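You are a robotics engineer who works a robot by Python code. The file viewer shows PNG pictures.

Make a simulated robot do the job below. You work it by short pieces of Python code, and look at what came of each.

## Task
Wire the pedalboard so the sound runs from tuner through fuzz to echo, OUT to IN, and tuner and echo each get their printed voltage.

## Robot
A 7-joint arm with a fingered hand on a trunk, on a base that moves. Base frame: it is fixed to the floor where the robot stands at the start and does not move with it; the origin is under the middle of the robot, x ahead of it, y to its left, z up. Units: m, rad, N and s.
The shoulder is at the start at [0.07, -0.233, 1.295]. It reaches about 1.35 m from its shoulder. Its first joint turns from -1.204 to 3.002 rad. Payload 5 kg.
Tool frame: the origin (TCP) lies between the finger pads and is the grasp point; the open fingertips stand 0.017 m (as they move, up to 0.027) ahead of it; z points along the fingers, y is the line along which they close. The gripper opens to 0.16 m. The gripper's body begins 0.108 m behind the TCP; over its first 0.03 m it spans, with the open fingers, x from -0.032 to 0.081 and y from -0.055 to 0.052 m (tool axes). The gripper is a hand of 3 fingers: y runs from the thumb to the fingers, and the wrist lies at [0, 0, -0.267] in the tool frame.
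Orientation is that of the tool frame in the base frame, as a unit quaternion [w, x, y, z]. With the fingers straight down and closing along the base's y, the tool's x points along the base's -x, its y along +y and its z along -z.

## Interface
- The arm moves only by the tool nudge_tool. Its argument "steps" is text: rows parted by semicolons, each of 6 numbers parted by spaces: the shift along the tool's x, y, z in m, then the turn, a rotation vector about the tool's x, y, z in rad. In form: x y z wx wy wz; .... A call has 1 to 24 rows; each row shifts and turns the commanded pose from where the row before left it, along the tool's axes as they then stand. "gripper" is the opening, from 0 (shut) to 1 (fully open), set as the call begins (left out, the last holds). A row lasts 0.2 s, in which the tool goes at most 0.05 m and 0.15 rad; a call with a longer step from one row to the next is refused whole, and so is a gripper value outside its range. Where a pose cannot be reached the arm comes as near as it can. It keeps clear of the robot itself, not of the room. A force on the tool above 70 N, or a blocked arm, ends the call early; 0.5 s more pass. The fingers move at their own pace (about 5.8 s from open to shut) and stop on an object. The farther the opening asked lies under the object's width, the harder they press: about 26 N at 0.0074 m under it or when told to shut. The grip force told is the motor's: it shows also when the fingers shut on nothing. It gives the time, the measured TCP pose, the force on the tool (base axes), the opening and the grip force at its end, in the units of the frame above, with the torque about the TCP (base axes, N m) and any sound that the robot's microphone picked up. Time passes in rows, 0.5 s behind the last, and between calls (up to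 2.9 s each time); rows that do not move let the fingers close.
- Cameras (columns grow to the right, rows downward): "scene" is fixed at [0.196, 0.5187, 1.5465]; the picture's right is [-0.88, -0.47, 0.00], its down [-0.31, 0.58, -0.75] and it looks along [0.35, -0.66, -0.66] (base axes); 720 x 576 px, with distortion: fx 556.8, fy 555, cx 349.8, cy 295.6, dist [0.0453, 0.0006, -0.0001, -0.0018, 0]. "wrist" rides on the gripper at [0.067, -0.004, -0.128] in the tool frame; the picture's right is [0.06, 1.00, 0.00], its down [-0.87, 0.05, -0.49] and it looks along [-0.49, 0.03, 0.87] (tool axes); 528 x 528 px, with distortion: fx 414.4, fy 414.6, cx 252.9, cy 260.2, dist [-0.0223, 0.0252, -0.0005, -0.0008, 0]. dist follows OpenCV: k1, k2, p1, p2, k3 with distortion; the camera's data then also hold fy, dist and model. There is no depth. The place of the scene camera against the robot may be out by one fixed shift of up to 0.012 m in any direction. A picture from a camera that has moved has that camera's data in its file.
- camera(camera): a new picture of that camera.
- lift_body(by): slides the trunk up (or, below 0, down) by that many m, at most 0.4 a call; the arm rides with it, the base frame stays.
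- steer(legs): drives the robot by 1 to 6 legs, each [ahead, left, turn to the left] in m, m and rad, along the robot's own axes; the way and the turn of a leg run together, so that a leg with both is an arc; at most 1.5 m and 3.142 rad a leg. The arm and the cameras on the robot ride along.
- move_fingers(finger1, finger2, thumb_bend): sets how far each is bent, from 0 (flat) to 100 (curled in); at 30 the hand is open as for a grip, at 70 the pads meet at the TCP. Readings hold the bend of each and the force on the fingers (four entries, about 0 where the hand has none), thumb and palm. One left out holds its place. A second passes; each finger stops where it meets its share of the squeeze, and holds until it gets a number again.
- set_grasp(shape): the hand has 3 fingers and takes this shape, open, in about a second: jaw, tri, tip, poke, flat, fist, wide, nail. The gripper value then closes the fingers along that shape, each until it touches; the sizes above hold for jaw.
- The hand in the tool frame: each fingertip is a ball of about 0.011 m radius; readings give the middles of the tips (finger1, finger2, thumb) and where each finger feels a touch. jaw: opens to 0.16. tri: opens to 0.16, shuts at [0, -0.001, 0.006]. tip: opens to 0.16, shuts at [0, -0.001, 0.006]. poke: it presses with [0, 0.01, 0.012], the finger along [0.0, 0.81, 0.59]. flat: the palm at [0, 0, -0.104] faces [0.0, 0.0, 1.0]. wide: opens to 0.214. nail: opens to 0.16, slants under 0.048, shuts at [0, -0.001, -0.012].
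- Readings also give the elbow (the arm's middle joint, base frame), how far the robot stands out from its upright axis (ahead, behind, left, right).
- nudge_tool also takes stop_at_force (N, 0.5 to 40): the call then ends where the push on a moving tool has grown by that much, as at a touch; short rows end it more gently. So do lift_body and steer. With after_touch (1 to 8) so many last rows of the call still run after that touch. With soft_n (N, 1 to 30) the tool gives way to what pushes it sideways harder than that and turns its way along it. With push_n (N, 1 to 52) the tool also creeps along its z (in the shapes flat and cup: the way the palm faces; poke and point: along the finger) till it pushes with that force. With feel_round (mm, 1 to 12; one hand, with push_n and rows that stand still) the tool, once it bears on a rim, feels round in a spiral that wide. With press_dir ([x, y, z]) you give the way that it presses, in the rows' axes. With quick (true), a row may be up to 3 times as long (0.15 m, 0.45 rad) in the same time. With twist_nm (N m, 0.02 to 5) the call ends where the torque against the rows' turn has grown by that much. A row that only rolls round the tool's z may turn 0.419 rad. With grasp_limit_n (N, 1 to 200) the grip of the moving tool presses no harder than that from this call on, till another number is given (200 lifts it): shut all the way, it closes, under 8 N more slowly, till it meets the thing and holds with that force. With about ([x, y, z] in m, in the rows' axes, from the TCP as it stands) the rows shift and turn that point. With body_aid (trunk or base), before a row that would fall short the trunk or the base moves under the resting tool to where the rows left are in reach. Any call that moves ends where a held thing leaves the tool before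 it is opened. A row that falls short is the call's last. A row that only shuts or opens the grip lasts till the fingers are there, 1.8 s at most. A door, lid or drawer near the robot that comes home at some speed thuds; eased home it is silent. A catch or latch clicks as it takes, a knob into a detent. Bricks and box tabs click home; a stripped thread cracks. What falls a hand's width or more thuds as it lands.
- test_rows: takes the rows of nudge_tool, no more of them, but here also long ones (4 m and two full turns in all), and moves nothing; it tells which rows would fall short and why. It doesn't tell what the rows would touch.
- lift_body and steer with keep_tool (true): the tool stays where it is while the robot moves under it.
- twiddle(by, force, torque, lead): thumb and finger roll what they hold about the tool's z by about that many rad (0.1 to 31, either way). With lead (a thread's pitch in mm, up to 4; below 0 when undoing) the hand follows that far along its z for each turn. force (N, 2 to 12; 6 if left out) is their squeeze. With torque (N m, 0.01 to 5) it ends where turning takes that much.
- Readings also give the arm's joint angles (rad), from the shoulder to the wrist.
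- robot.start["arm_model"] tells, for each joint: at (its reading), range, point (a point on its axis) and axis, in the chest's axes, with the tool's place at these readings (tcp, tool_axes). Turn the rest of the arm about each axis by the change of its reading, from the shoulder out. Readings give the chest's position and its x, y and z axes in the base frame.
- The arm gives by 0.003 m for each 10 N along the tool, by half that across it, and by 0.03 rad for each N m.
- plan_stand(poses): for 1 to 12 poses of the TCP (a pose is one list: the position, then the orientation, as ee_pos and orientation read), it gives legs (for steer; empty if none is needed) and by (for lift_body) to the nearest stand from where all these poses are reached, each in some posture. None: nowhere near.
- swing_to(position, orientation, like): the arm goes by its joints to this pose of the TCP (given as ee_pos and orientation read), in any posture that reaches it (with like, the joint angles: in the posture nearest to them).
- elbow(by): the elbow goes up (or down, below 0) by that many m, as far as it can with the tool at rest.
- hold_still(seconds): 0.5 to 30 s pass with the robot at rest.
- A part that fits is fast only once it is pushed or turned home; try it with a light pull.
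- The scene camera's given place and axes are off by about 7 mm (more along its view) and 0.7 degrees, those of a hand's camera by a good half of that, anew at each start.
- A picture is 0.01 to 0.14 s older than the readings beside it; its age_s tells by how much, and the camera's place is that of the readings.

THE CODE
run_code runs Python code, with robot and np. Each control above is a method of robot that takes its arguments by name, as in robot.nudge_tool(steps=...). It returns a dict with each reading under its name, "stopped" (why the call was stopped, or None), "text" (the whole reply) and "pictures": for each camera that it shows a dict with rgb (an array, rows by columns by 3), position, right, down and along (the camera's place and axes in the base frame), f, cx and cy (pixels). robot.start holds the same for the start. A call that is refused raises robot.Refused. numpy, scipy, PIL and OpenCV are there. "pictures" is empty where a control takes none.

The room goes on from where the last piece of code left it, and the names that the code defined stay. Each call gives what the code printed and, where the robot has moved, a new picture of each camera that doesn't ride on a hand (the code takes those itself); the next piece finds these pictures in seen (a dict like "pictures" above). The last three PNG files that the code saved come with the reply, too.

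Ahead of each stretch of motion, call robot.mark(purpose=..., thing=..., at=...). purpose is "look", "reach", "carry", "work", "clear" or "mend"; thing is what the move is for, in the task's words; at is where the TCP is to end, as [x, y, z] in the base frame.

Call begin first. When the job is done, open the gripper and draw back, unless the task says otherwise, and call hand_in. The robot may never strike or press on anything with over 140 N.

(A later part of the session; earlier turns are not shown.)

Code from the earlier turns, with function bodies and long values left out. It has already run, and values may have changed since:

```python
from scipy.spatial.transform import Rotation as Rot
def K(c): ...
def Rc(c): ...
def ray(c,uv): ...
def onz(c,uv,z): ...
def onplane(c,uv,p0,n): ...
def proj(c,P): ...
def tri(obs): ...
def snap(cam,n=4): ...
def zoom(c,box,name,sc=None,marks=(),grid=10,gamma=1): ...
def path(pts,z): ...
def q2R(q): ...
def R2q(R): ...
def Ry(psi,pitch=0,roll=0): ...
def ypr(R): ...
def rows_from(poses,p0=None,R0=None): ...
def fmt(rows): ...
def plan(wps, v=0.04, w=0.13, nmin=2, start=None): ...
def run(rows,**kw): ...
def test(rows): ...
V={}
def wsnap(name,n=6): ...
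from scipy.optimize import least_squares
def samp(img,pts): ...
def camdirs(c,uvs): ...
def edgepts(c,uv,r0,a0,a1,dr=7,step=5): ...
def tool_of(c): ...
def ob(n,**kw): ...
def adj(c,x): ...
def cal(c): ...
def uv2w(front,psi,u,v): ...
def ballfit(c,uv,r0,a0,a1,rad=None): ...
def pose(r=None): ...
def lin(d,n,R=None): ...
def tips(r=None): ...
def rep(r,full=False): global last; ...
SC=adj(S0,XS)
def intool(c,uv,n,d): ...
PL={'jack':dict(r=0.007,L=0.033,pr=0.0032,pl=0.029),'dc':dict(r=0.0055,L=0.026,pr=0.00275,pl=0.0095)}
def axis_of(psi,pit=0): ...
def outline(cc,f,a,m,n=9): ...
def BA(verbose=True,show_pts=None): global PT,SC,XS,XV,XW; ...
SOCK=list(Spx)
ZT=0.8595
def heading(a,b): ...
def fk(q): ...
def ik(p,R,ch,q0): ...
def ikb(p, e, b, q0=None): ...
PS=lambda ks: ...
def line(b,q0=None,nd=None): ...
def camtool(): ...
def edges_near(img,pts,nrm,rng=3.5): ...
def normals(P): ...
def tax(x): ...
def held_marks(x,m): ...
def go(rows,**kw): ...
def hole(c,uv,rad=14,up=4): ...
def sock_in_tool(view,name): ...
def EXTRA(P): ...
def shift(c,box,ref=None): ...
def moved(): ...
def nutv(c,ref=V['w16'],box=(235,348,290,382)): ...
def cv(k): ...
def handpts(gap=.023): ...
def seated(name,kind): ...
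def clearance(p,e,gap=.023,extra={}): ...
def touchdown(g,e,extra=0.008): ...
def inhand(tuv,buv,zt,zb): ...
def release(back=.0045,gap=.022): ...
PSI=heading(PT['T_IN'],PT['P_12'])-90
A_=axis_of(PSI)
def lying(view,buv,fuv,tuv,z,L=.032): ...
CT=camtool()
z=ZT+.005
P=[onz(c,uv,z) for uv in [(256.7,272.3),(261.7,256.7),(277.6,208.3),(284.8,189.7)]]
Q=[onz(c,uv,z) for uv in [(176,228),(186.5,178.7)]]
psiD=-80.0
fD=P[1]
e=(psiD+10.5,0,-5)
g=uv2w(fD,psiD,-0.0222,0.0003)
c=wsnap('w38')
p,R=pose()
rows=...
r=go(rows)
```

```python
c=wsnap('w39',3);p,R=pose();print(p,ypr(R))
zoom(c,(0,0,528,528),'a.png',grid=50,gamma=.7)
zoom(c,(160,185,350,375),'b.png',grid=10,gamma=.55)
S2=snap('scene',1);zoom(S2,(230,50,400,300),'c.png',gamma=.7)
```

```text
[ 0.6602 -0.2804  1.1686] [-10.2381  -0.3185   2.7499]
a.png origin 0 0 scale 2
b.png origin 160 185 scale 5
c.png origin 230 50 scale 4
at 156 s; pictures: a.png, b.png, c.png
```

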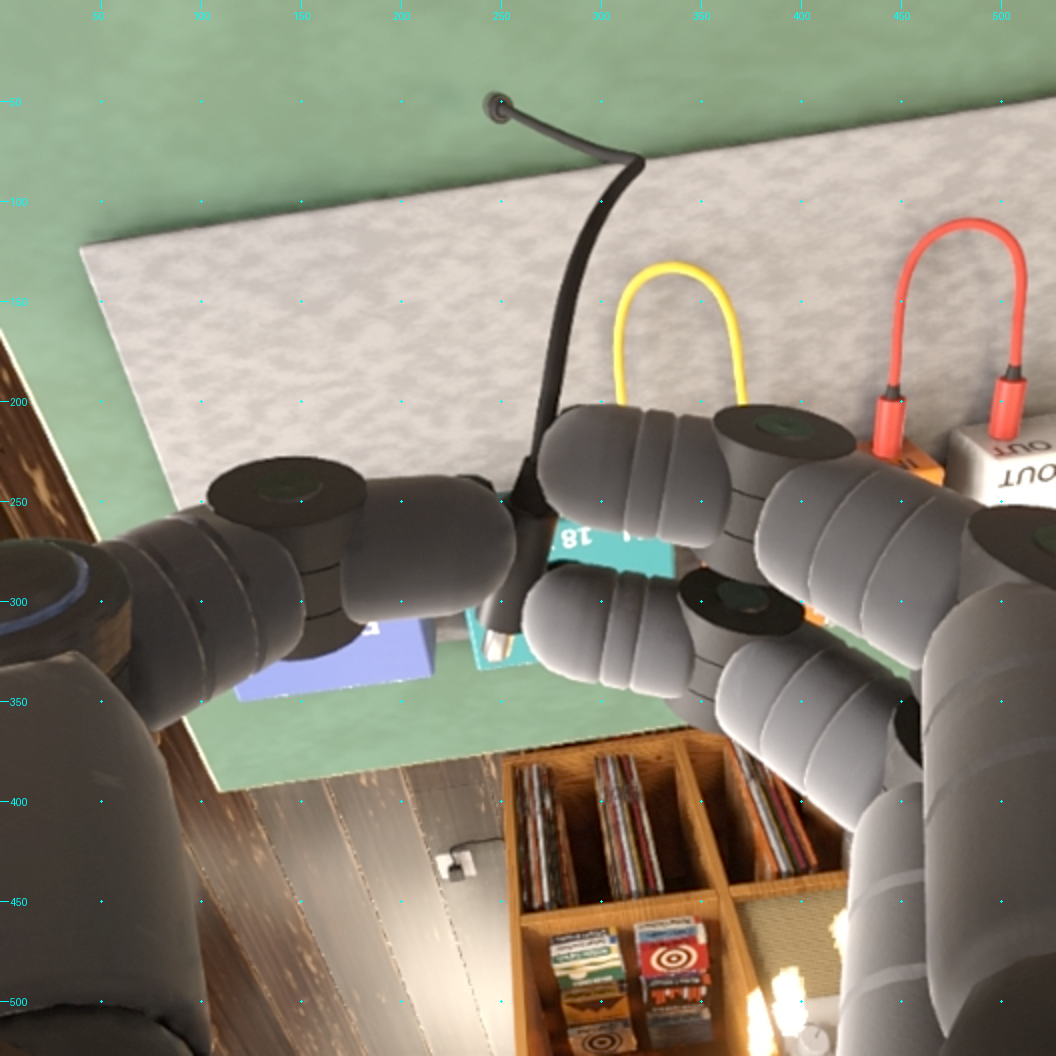

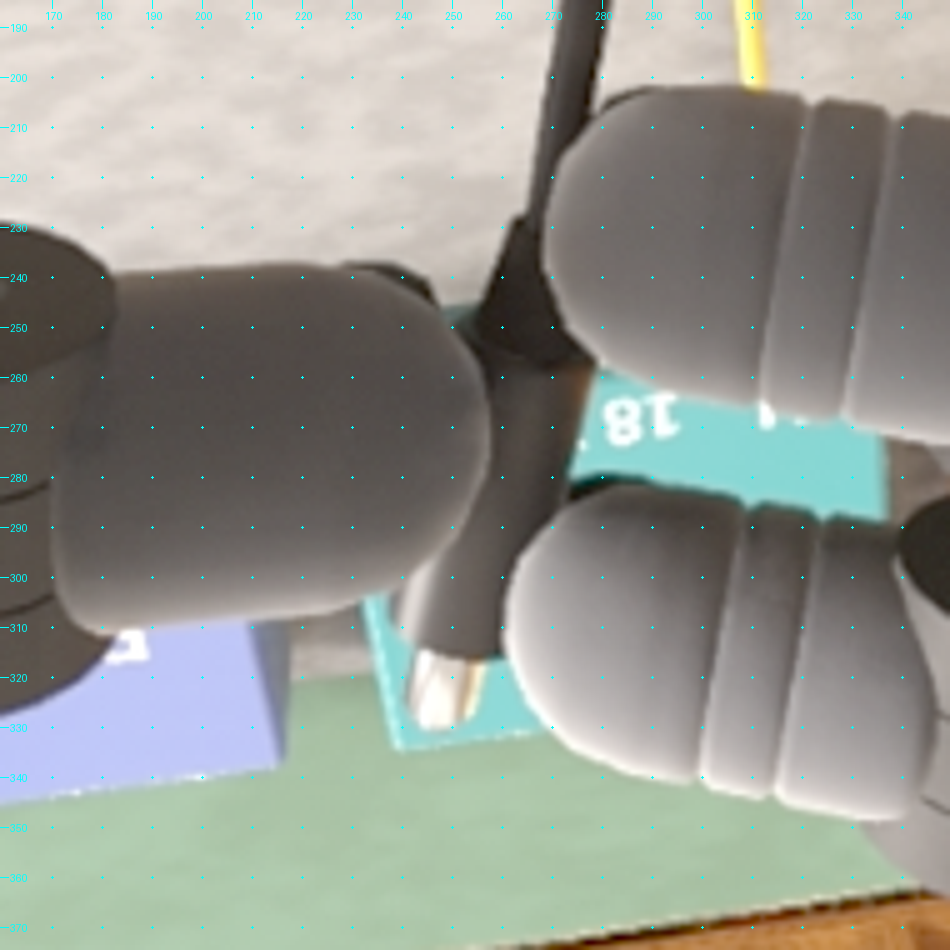

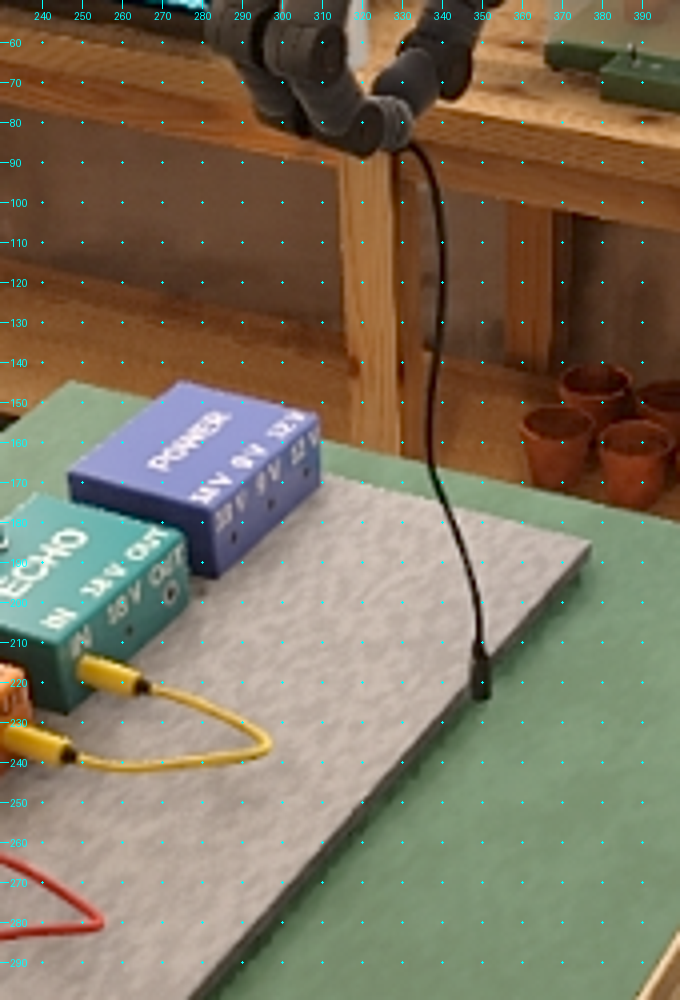

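```python
print('free tip',tri([(cal(V['w39']),(248,53)),(SC,(349.5,225))]))
tip,bk,th,pi=inhand((247.2,327.2),(264.3,253.3),-0.0048,-0.0051)
for roll in (0,4,7,10,13):
    R=Ry(PSI+th,0,roll); home=PT['E_18']+A_*.009-R@tip
    print(roll,clearance(home,(PSI+th,0,roll),.002),'|',clearance(home,(PSI+th,0,roll),.018))
def aim(tip,bk,roll):
    # hand angles that put the held plug's axis level along the sockets' normal
    a=(tip-bk)/np.linalg.norm(tip-bk)
    s=least_squares(lambda x:Ry(x[0],x[1],roll)@a-axis_of(PSI),[8.,0.]); return (s.x[0],s.x[1],roll)
print(aim(tip,bk,10))
```

```text
free tip (array([ 0.6102, -0.2723,  0.9064]), [0.00037806559026167517, 0.00037806559026150706])
tip [-0.0302 -0.0036 -0.0048] back [ 0.0026  0.0005 -0.0051] len 0.0331 yaw 7.11 pitch -0.52
0 echo -2.1(f20), E_IN -3.3(f20), E_INcord 1.7(f10) | echo -1.1(f20), E_IN -5.2(f20), E_INcord -0.3(f10)
4 echo -2.2(f20), E_IN -0.5(f20), E_INcord 4.6(f10) | echo -1.2(f20), power 14.3(th1), E_IN -2.4(f20), E_INcord 2.7(f10)
7 echo -2.2(f20), power 12.8(th1), E_IN 1.5(f20), E_INcord 6.9(f10) | echo -1.2(f20), power 10.8(th1), board 14.8(th0), E_IN -0.3(f20), E_INcord 5.0(f10)
10 echo -2.3(f20), power 9.4(th1), E_IN 3.6(f20), E_INcord 9.1(f10) | echo -1.3(f20), power 7.3(th1), board 13.9(th0), E_IN 1.8(f20), E_INcord 7.2(f10)
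13 echo -2.4(f20), power 6.2(th1), board 14.7(th0), E_IN 5.6(f20), E_INcord 11.3(f10) | echo -1.4(f20), power 4.1(th1), board 12.9(th0), E_IN 3.7(f20), E_INcord 9.4(f10)
(np.float64(8.01250147103272), np.float64(-1.7556569266331035), 10)
at 156 s; pictures: none, as the robot has not moved
```

```python
e=aim(tip,bk,10); tgt=PT['E_18']-A_*0.032+[0,0,0.004]-Ry(*e)@tip; print(tgt)
rows=plan([((0.78,-0.365,1.17),(5,0,3)),((0.815,-0.38,1.142),(8,0,4)),((0.76,-0.365,1.112),(8,0,5)),((0.705,-0.335,1.06),(8,-1,7)),((0.70,-0.30,0.985),(8,-1,9)),((0.73,-0.268,0.925),e),(tgt,e)],v=0.026)
robot.mark(purpose='carry',thing='short power lead to echo 18 V',at=list(tgt))
r=go(rows); print(len(rows),r['joint angles'])
```

```text
[ 0.7467 -0.2619  0.8919]
t 161.2 p [ 0.7451 -0.2598  0.8945] ypr [ 8.26 -1.67 10.35] F [0.4, 0.6, -0.2] T [0.01, -0.01, 0.04] gap 0.0029 gf 7.2 ff [2.8, 3.5, 0.0, 0.0, 5.7, 0.0] STOP: 
   touch : [[0.011, 0.0039, -0.0043], [-0.0117, 0.0036, -0.0067], [-0.003, -0.0049, -0.0055]]
   stops so far : 1
22 [0.288, 1.908, -0.803, 1.733, -0.915, 0.382, 0.496]
at 161 s; pictures: scene
```

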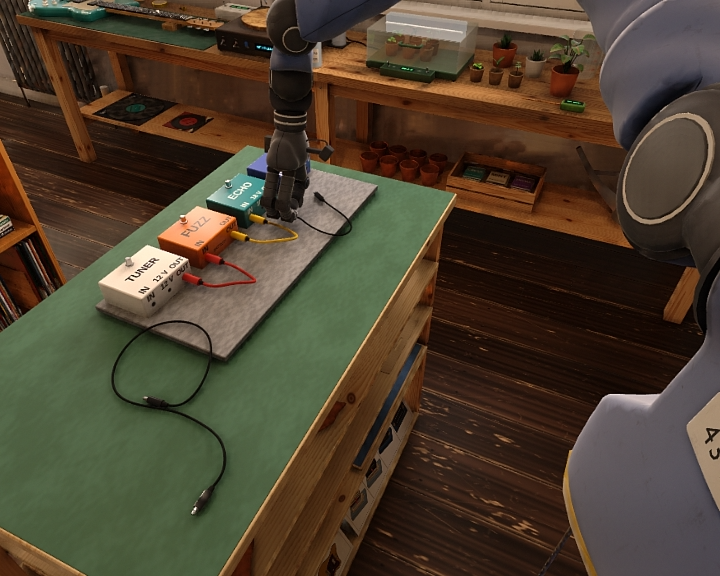

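```python
c=wsnap('w40');p,R=pose();print(p,ypr(R))
zoom(c,(0,0,528,528),'a.png',grid=50,marks=proj(cal(c),[PT[k] for k in SOCK]),gamma=.8)
zoom(c,(135,215,375,410),'b.png',grid=10,marks=proj(CT,[tip,bk]),gamma=.6,sc=5)
S2=snap('scene',4)
zoom(S2,(230,140,380,270),'c.png',gamma=.7)
```

```text
[ 0.7442 -0.2602  0.8936] [ 8.2086 -1.6315 10.2708]
a.png origin 0 0 scale 2
b.png origin 135 215 scale 5
c.png origin 230 140 scale 7
at 161 s; pictures: a.png, b.png, c.png
```

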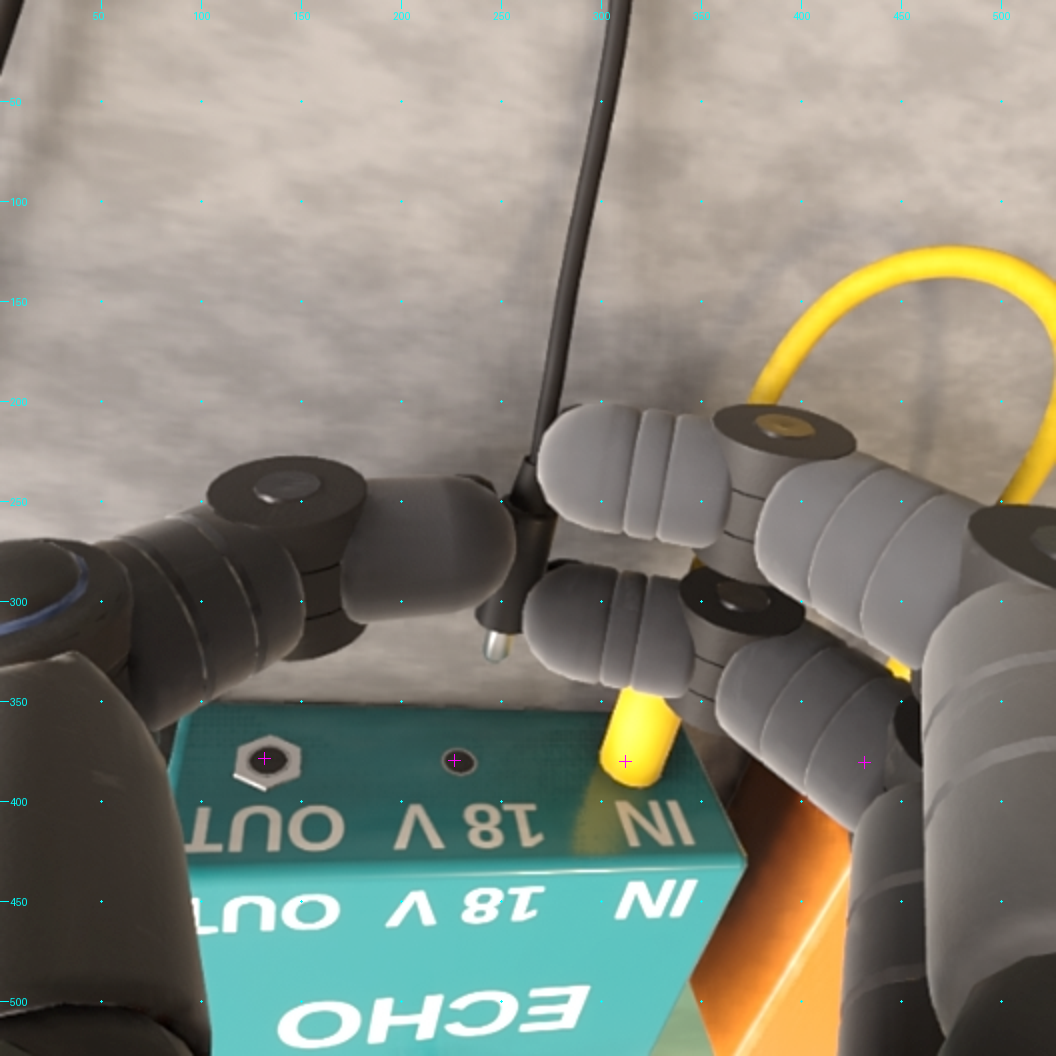

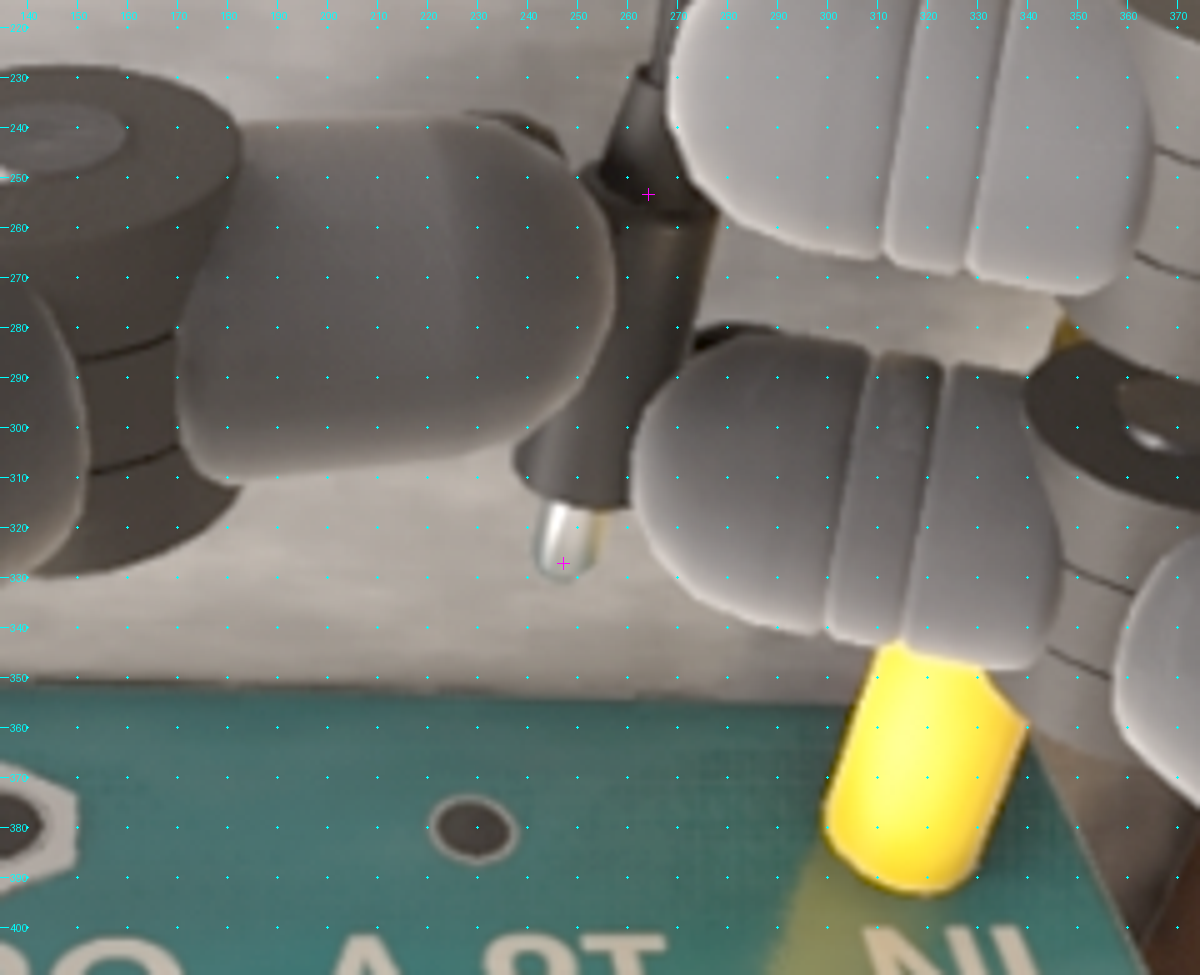

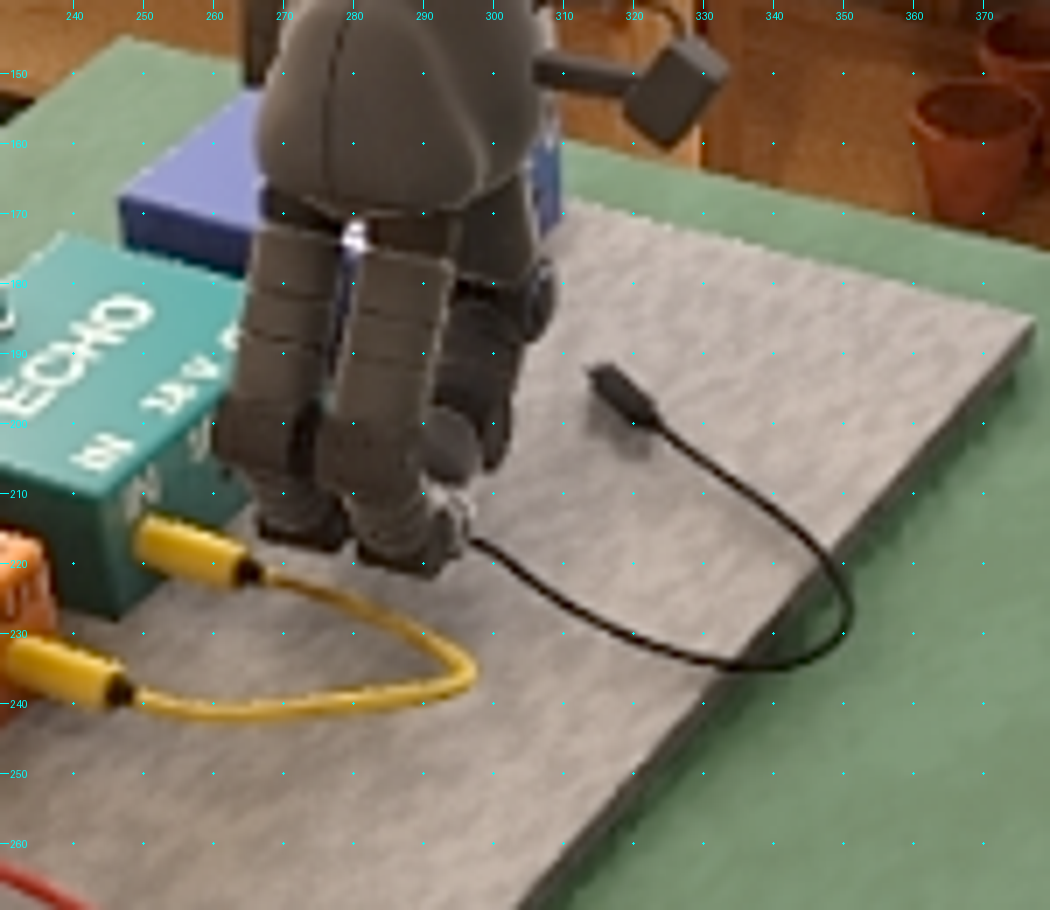

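```python
h,s=hole(V['w40'],(133.5,379.5),12); ob('E_OUT',w40=tuple(h)+(.3,)); ob('E_18',w40=(229.2,380.3,.3))
BA(False,show_pts=lambda n:n in ('E_18',)); CT=camtool()
tip,bk,th,pi=inhand((247.3,327.2),(264.3,253.3),-0.0043,-0.0046)
s=sock_in_tool('w40','E_18'); p,R=pose(); print(XV['w40'],R@(s-tip))
e=aim(tip,bk,10); mouth=p+R@s-Ry(*e)@tip
r=go(plan([(mouth-A_*.012,e),(mouth-A_*.004,e)],v=0.008))
c=wsnap('w41');p,R=pose();print(p,ypr(R),'depth',(p-mouth)@A_)
a=(tip-bk)/np.linalg.norm(tip-bk); print(proj(CT,[tip+a*.004]))
zoom(c,(205,285,295,365),'a.png',grid=10,marks=proj(CT,[tip,tip+a*.004]),gamma=.6)
```

```text
XW [-0.0022 -0.0016 -0.0052 -0.0037  0.0092  0.0036] [0.0006 0.0005 0.0011 0.0027 0.0026 0.0024]
XS [ 0.0015  0.0135  0.0068  0.0131 -0.0009 -0.0017] [0.0056 0.0044 0.0028 0.0041 0.0049 0.0031]
E_18 [ 0.8087 -0.2612  0.8934] [0.0007 0.0006 0.001 ]
tip [-0.0306 -0.0036 -0.0043] back [ 0.0024  0.0005 -0.0046] len 0.0333 yaw 7.03 pitch -0.52
[-0.0006 -0.0002  0.0002 -0.0001  0.0002 -0.0001] [ 0.0336 -0.0005 -0.0043]
t 162.4 p [ 0.7762 -0.261   0.8893] ypr [ 8.36 -1.89  9.99] F [0.3, 0.1, -0.7] T [0.01, 0.0, -0.02] gap 0.0029 gf 6.9 ff [2.8, 3.4, 0.0, 0.1, 5.7, 0.0] STOP: 
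   touch : [[0.0106, 0.0044, -0.0057], [-0.012, 0.003, -0.0065], [-0.0036, -0.0047, -0.0063]]
   stops so far : 1
[ 0.775  -0.2607  0.8894] [ 8.2314 -1.827   9.9456] depth -0.0028403761636048375
[[245.4856 335.0773]]
a.png origin 205 285 scale 12
at 162 s; pictures: scene, a.png
```

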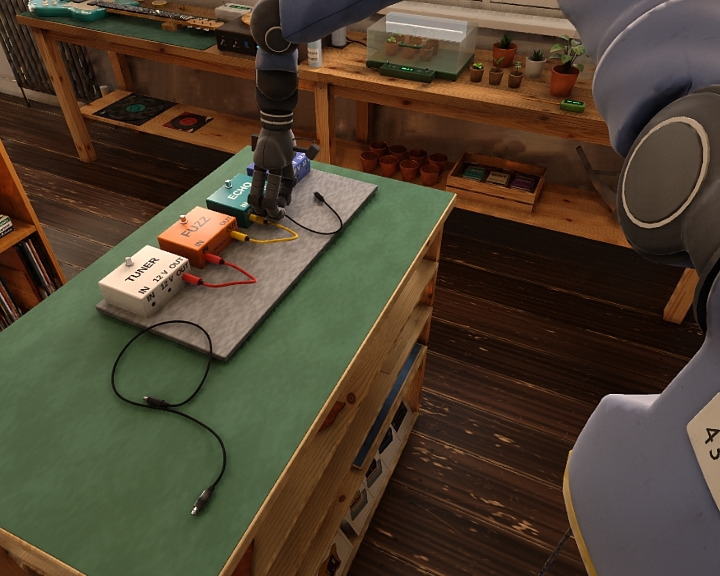

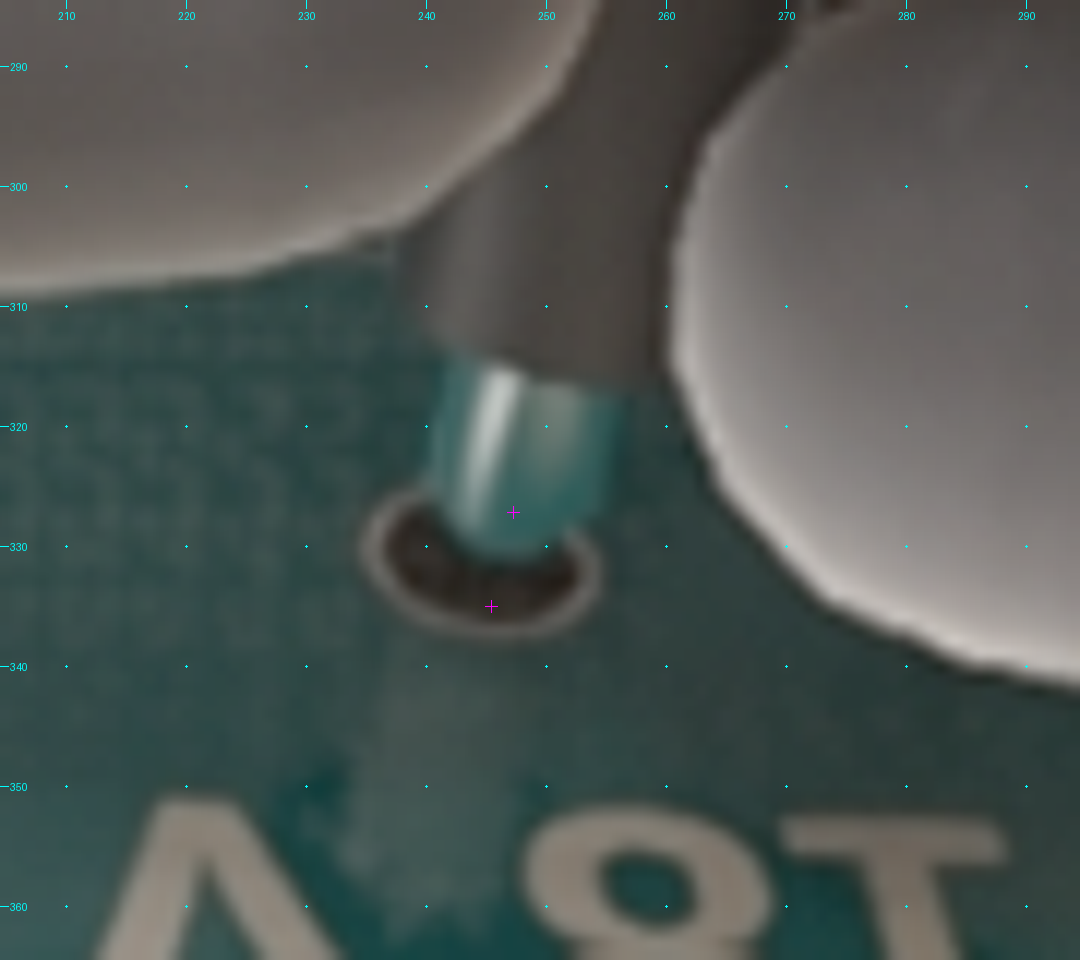

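```python
robot.mark(purpose='work',thing='push power plug into echo 18 V',at=list(mouth+A_*.009))
R=pose()[1]
rows=np.vstack([lin(A_*.0008+[0,-.0006,-.0001],1,R),lin(A_*.0056,7,R)])
r=run(rows,stop_at_force=4)
c=wsnap('w42');p,R=pose();print(p,ypr(R),'depth',(p-mouth)@A_)
zoom(c,(195,225,325,365),'a.png',grid=10,marks=proj(CT,[tip,bk]),gamma=.6)
```

```text
t 164.2 p [ 0.7824 -0.26    0.8878] ypr [ 8.36 -1.89  9.99] F [-2.2, -0.3, -1.3] T [0.0, 0.0, -0.02] gap 0.0029 gf 7.1 ff [2.4, 3.3, 0.1, 0.0, 5.4, 0.0] STOP: 
   touch : [[0.0118, 0.0024, -0.0055], [-0.0131, 0.0029, -0.0069], [-0.0037, -0.0058, -0.0063]]
   stops so far : 1
[ 0.7812 -0.2611  0.8887] [ 8.1965 -1.8268  9.9129] depth 0.0033826856037179644
a.png origin 195 225 scale 7
at 164 s; pictures: scene, a.png
```

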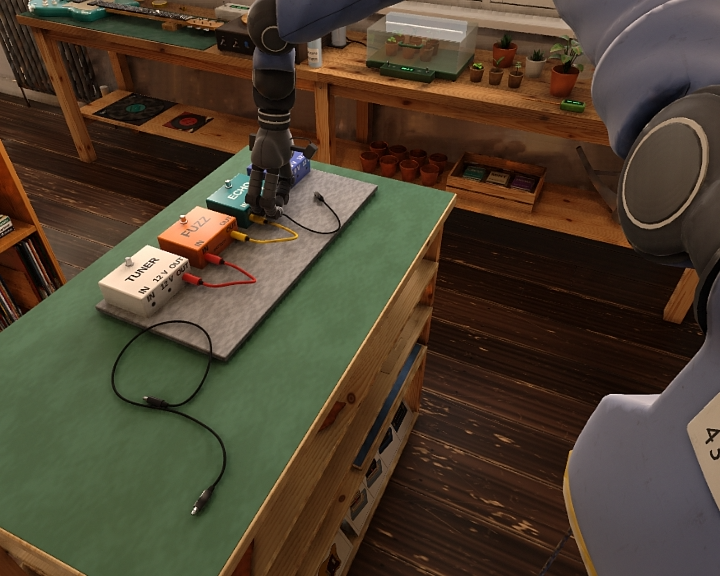

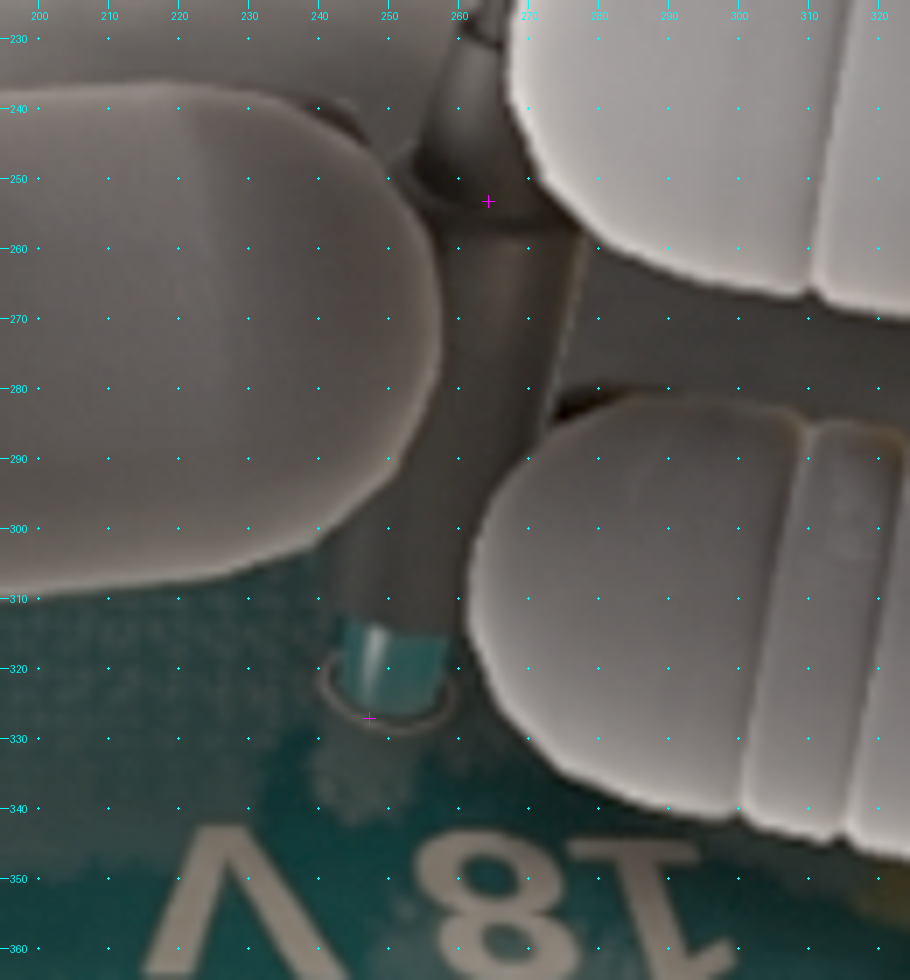

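```python
R=pose()[1]
rows=np.vstack([lin(A_*.0008+[0,.0002,-.0004],2,R),lin(A_*.0078,10,R)])
r=run(rows,stop_at_force=16,grasp_limit_n=18)
c=wsnap('w43');p,R=pose();print(p,ypr(R),'depth',(p-mouth)@A_)
zoom(c,(195,215,325,365),'a.png',grid=10,marks=proj(CT,[tip,bk]),gamma=.5)
```

```text
t 166.9 p [ 0.7868 -0.2619  0.8887] ypr [ 8.13 -1.87 10.  ] F [-17.2, -0.2, 3.2] T [-0.01, -0.23, 0.11] gap 0.0009 gf 17.7 ff [8.7, 18.6, 0.0, 0.0, 17.2, 0.0] STOP: 
   touch : [[0.0111, 0.0026, -0.0037], [-0.0178, 0.0074, -0.0092], [-0.0044, -0.0044, -0.0059]]
   stops so far : 1
[ 0.7856 -0.2613  0.8876] [ 8.0539 -1.8333  9.9892] depth 0.00775664941368038
a.png origin 195 215 scale 7
at 167 s; pictures: scene, a.png
```

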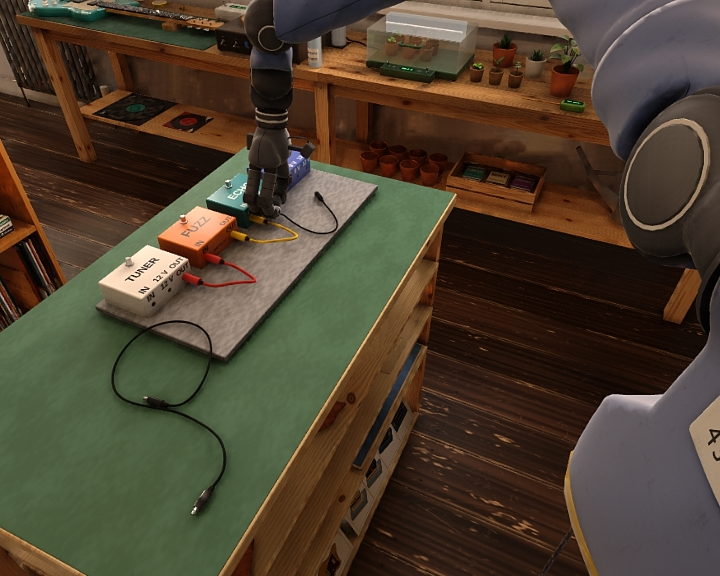

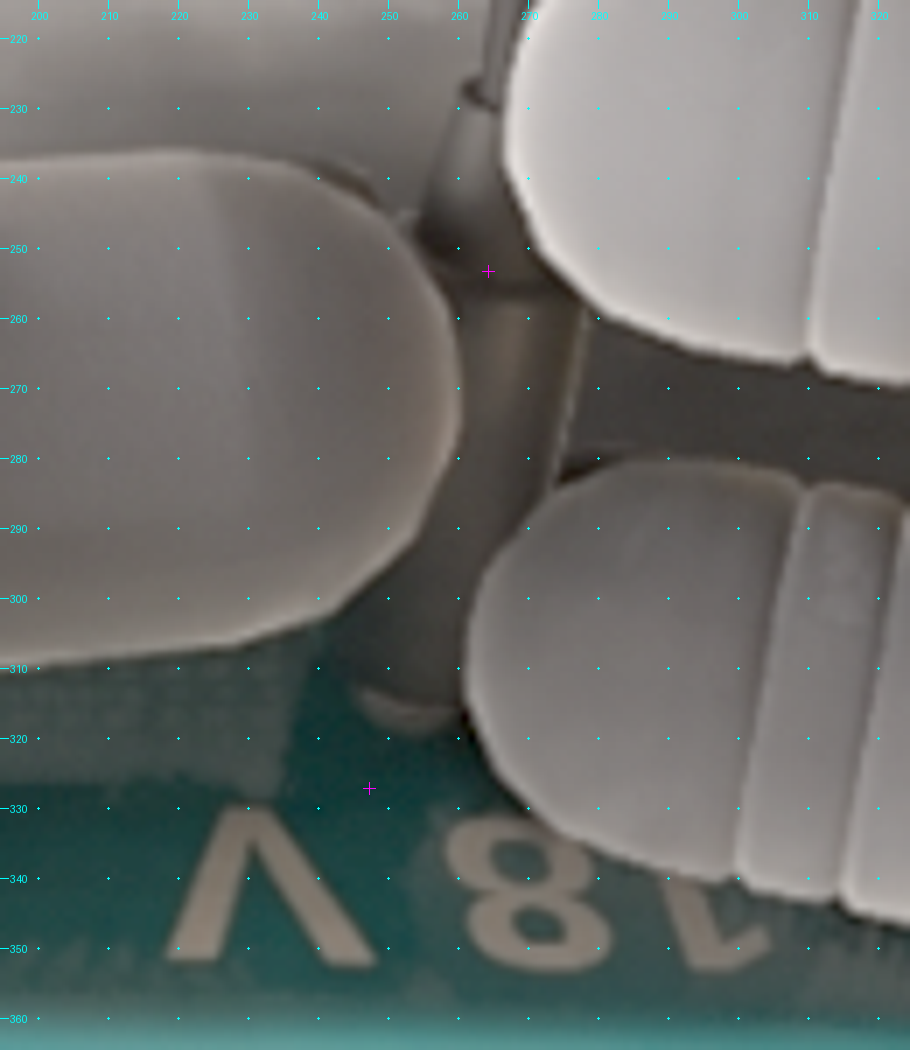

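```python
p,R=pose(); e0=ypr(R)
Rn=R@Rot.from_euler('z',-6,degrees=True).as_matrix(); en=ypr(Rn); print(en)
print(clearance(p,tuple(e0),.001),'|',clearance(p,tuple(en),.0),'|',clearance(p-A_*.003,tuple(en),.013))
robot.mark(purpose='work',thing='grip power plug farther back to press it home in echo 18 V',at=list(p))
r=run(lin(-A_*.0042+[0,0,.0002],2,R))
r=run(np.zeros((1,6)),gripper=.013/.16)
p,R=pose()
r=run(plan([(p-A_*.0028+[0,-.0003,0],tuple(ypr(R@Rot.from_euler('z',-6,degrees=True).as_matrix())))],v=.003,w=.06))
c=wsnap('w44');p,R=pose();print(p,ypr(R),'depth',(p-mouth)@A_)
zoom(c,(195,215,325,365),'a.png',grid=10,marks=proj(CT,[tip,bk]),gamma=.5)
```

```text
[13.97   -2.8625  9.7466]
echo -0.3(f20), power 10.5(th1), board 14.0(th0), E_IN 3.0(f20), E_INcord 7.6(f10) | echo -2.2(th1), power 8.0(th1), board 14.1(th0), E_IN 2.9(f20), E_INcord 8.5(f10) | echo -0.0(th1), power 7.6(th1), board 13.0(th0), E_IN 1.4(f20), E_INcord 6.7(f10)
t 167.8 p [ 0.7868 -0.2602  0.888 ] ypr [ 8.01 -1.85  9.99] F [-1.8, -2.0, -0.6] T [0.01, -0.05, 0.01] gap 0.0008 gf 17.4 ff [8.0, 14.0, 0.0, 0.1, 19.3, 0.0] STOP: 
   touch : [[0.012, 0.0026, -0.0037], [-0.0156, 0.0064, -0.0078], [-0.0045, -0.0047, -0.0053]]
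   stops so far : 1
t 168.9 p [ 0.7866 -0.2602  0.8884] ypr [ 7.91 -1.73 10.  ] F [-1.2, -0.9, 0.5] T [0.03, -0.02, 0.0] gap 0.0147 gf 0.1 ff [0.0, 1.2, 0.0, 0.1, 0.0, 0.1] STOP: 
   mean force : [-1.44, -0.77, -0.49]
   touch : [None, [-0.025, 0.0185, -0.0122], None]
   stops so far : 1
t 169.9 p [ 0.7864 -0.2617  0.8872] ypr [13.94 -2.9   9.47] F [-1.0, -1.2, 0.4] T [0.01, -0.06, -0.05] gap 0.0142 gf 0.1 ff [0.0, 0.0, 0.0, 0.0, 1.2, 0.0] STOP: 
   touch : [None, None, [-0.0121, -0.0571, -0.041]]
   stops so far : 1
[ 0.7846 -0.2633  0.8872] [13.8236 -2.8316  9.474 ] depth 0.006720036076973701
a.png origin 195 215 scale 7
at 170 s; pictures: scene, a.png
```

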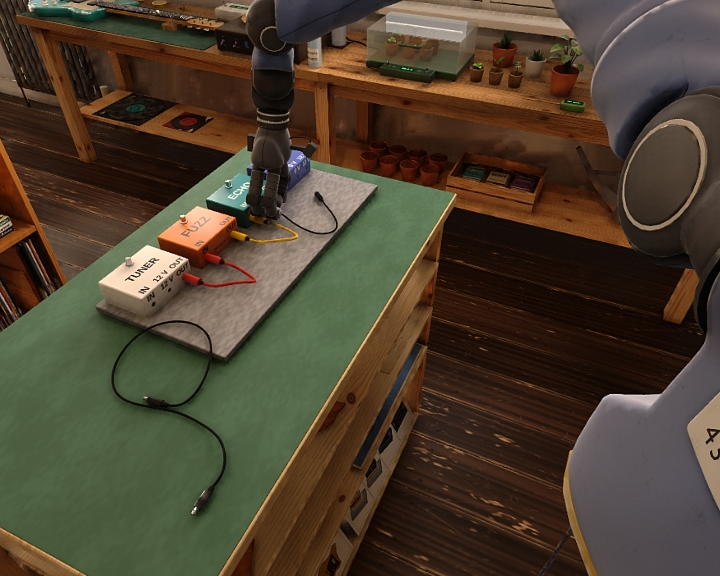

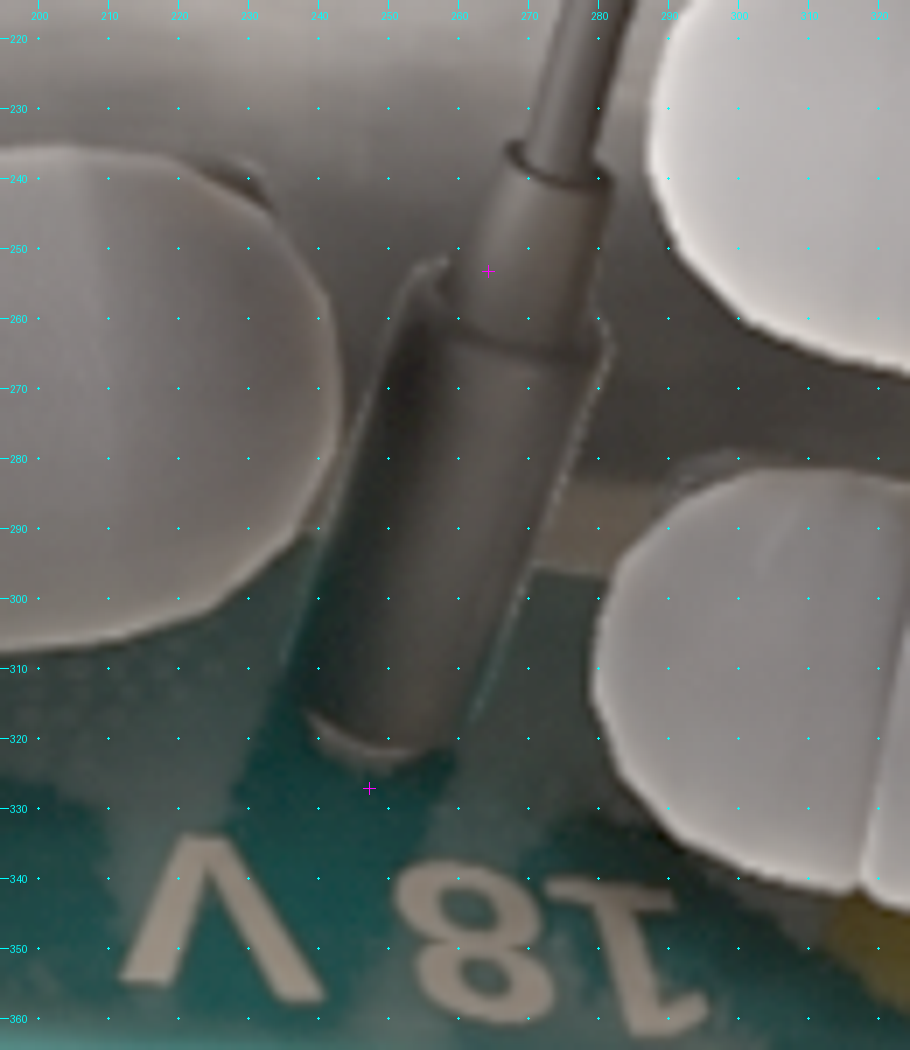

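```python
def grip_pose(front,theta,roll,d,zt=-0.005,psi=None):
    # plug axis passes tool point (0,0,zt), front face d ahead along the axis
    a=np.array([-np.cos(np.radians(theta)),-np.sin(np.radians(theta)),0]); o=np.array([0,-0.0002,zt])
    s=least_squares(lambda x:Ry(x[0],x[1],roll)@a-axis_of(PSI if psi is None else psi),[(PSI if psi is None else psi)+theta,0.]); e=(s.x[0],s.x[1],roll)
    return np.array(front)-Ry(*e)@(o+a*d),e
for roll in (5,7,10):
    for theta in (7,9,11,13):
        g,e=grip_pose(PT['E_18'],theta,roll,.024); print(roll,theta,clearance(g,e,.0))
fr=onz(CT,(249,313.3),-.0055); bb=onz(CT,(267.3,259.7),-.0055); print(fr,bb,np.linalg.norm(fr-bb),np.degrees(np.arctan2(bb[1]-fr[1],bb[0]-fr[0])), onz(CT,(247.5,318.5),-.0055))
```

```text
5 7 echo 0.4(f20), E_IN 0.4(f20), E_INcord 5.3(f10)
5 9 echo 0.8(f20), E_IN 0.3(f20), E_INcord 5.5(f10)
5 11 echo 1.2(th1), E_IN 0.2(f20), E_INcord 5.8(f10)
5 13 echo -0.4(th1), E_IN 0.2(f20), E_INcord 6.1(f10)
7 7 echo 0.4(f20), power 14.9(th1), E_IN 1.7(f20), E_INcord 6.5(f10)
7 9 echo 0.8(f20), power 13.9(th1), E_IN 1.6(f20), E_INcord 6.8(f10)
7 11 echo 0.9(th1), power 13.1(th1), E_IN 1.5(f20), E_INcord 7.0(f10)
7 13 echo -0.7(th1), power 12.5(th1), E_IN 1.5(f20), E_INcord 7.3(f10)
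10 7 echo 0.4(f20), power 11.8(th1), board 15.0(th0), E_IN 3.6(f20), E_INcord 8.4(f10)
10 9 echo 0.8(f20), power 10.7(th1), board 15.0(th0), E_IN 3.5(f20), E_INcord 8.6(f10)
10 11 echo 0.3(th1), power 9.7(th1), board 15.0(th0), E_IN 3.5(f20), E_INcord 8.9(f10)
10 13 echo -1.4(th1), power 9.0(th1), board 15.0(th0), E_IN 3.5(f20), E_INcord 9.2(f10)
[-0.023  -0.0034 -0.0055] [ 0.0004  0.0016 -0.0055] 0.02398437018652368 12.071990293750165 [-0.0255 -0.0038 -0.0055]
at 170 s; pictures: none, as the robot has not moved
```

```python
p,R=pose(); g,e=grip_pose(p+R@fr,10.5,6.5,.0243); print(g-p,e)
r=run(plan([(g,e)],v=.003,w=.06))
r=run(np.zeros((1,6)),gripper=0,grasp_limit_n=12)
c=wsnap('w45',3); zoom(c,(195,215,325,365),'b.png',grid=10,marks=proj(CT,[tip,bk]),gamma=.5)
r=run(lin(A_*.0052,8,Ry(*e)),stop_at_force=16)
c=wsnap('w46');p,R=pose();print(p,ypr(R))
zoom(c,(195,215,325,365),'a.png',grid=10,marks=proj(CT,[tip,bk]),gamma=.5)
```

```text
[-0.0012  0.0016  0.0011] (np.float64(11.535378387956467), np.float64(-1.2019450022989429), 6.5)
t 170.9 p [ 0.7826 -0.2596  0.8893] ypr [11.55 -1.14  6.69] F [0.0, -0.2, 2.7] T [0.08, 0.0, 0.0] gap 0.0138 gf 0.0 ff [0.1, 2.5, 0.0, 0.0, 0.0, 0.0] STOP: 
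   touch : [None, [-0.016, 0.0347, -0.0075], None]
   stops so far : 1
t 172.5 p [ 0.7825 -0.2599  0.8897] ypr [11.55 -1.14  6.69] F [-1.0, -2.0, 2.2] T [0.08, -0.03, -0.03] gap 0.0 gf 10.6 ff [0.1, 7.9, 0.0, 0.0, 9.0, 0.0] STOP: 
   mean force : [-0.35, -0.2, 2.52]
   touch : [None, [-0.0117, 0.0008, -0.0035], [-0.0051, -0.0078, -0.0022]]
   stops so far : 1
b.png origin 195 215 scale 7
t 174.4 p [ 0.7844 -0.2599  0.8904] ypr [11.56 -1.02  6.7 ] F [-7.6, -2.3, 3.3] T [0.13, -0.09, 0.01] gap 0.0 gf 12.4 ff [2.2, 12.3, 0.1, 0.0, 13.2, 0.0] STOP: 
   touch : [[0.0092, -0.0006, -0.0052], [-0.0103, 0.0004, -0.0038], [-0.0052, -0.0079, -0.0026]]
   heard : snap
   stops so far : 1
[ 0.7837 -0.2606  0.8897] [11.4116 -1.0076  6.7909]
a.png origin 195 215 scale 7
at 174 s; pictures: scene, b.png, a.png
```

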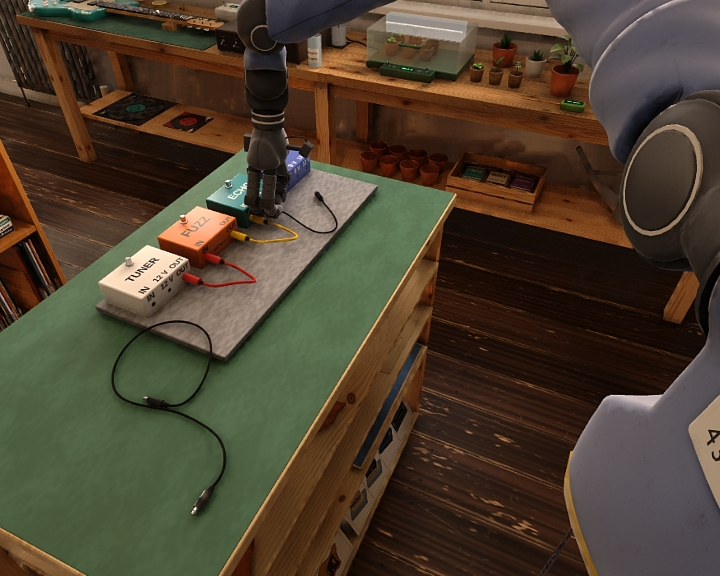

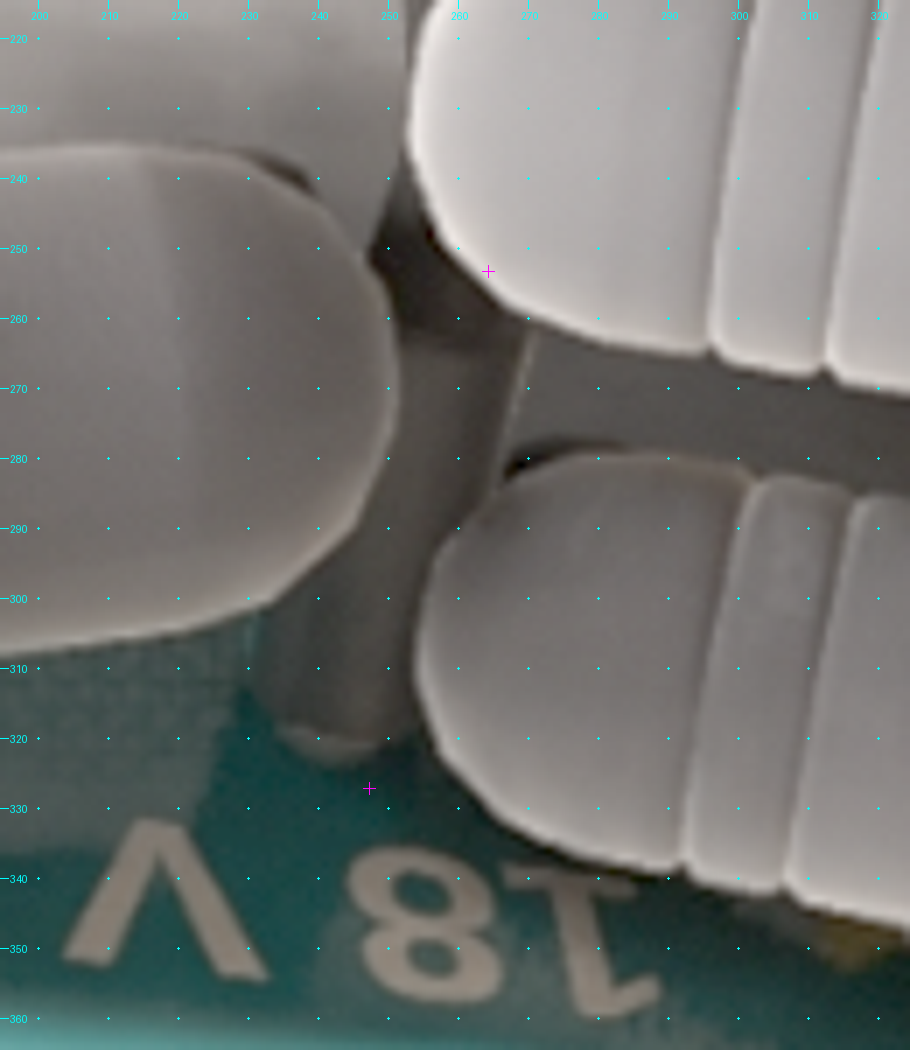

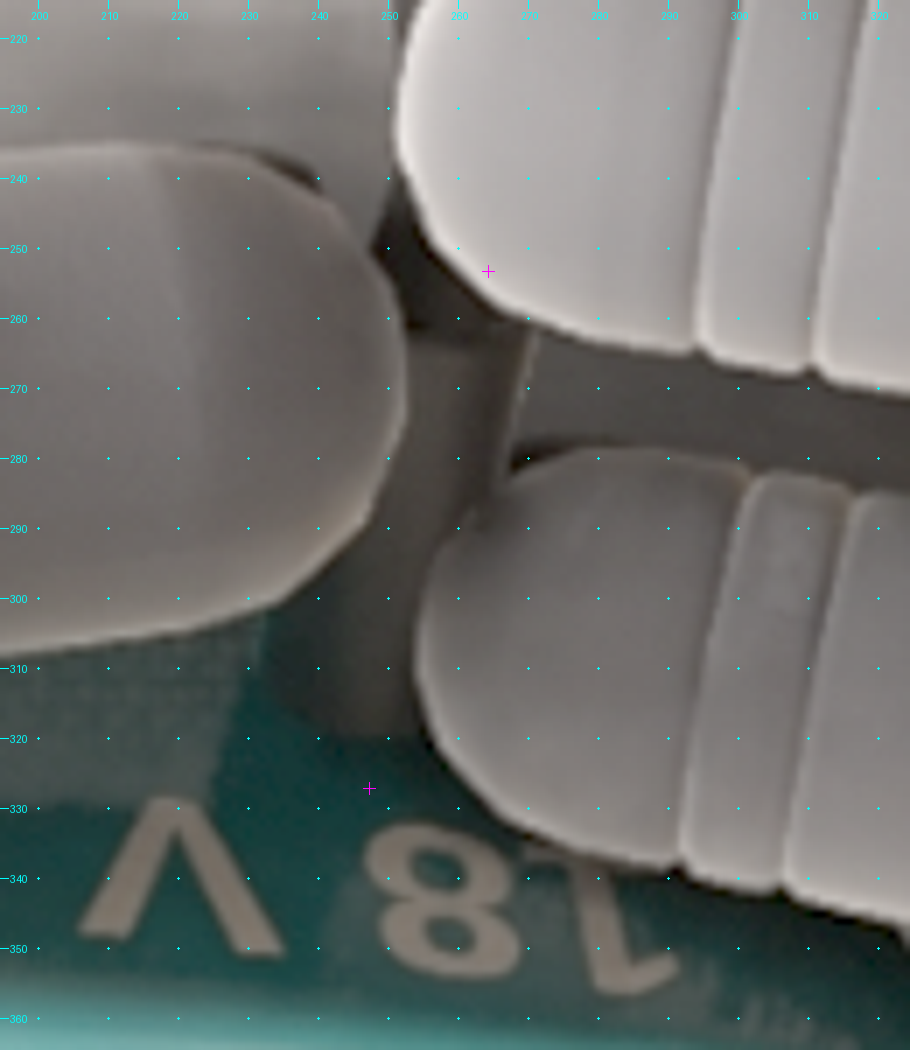

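```python
seated('E_18','dc')
S2=snap('scene',6)
zoom(S2,(295,175,355,235),'c.png',gamma=.7)
```

```text
c.png origin 295 175 scale 18
at 174 s; pictures: c.png
```

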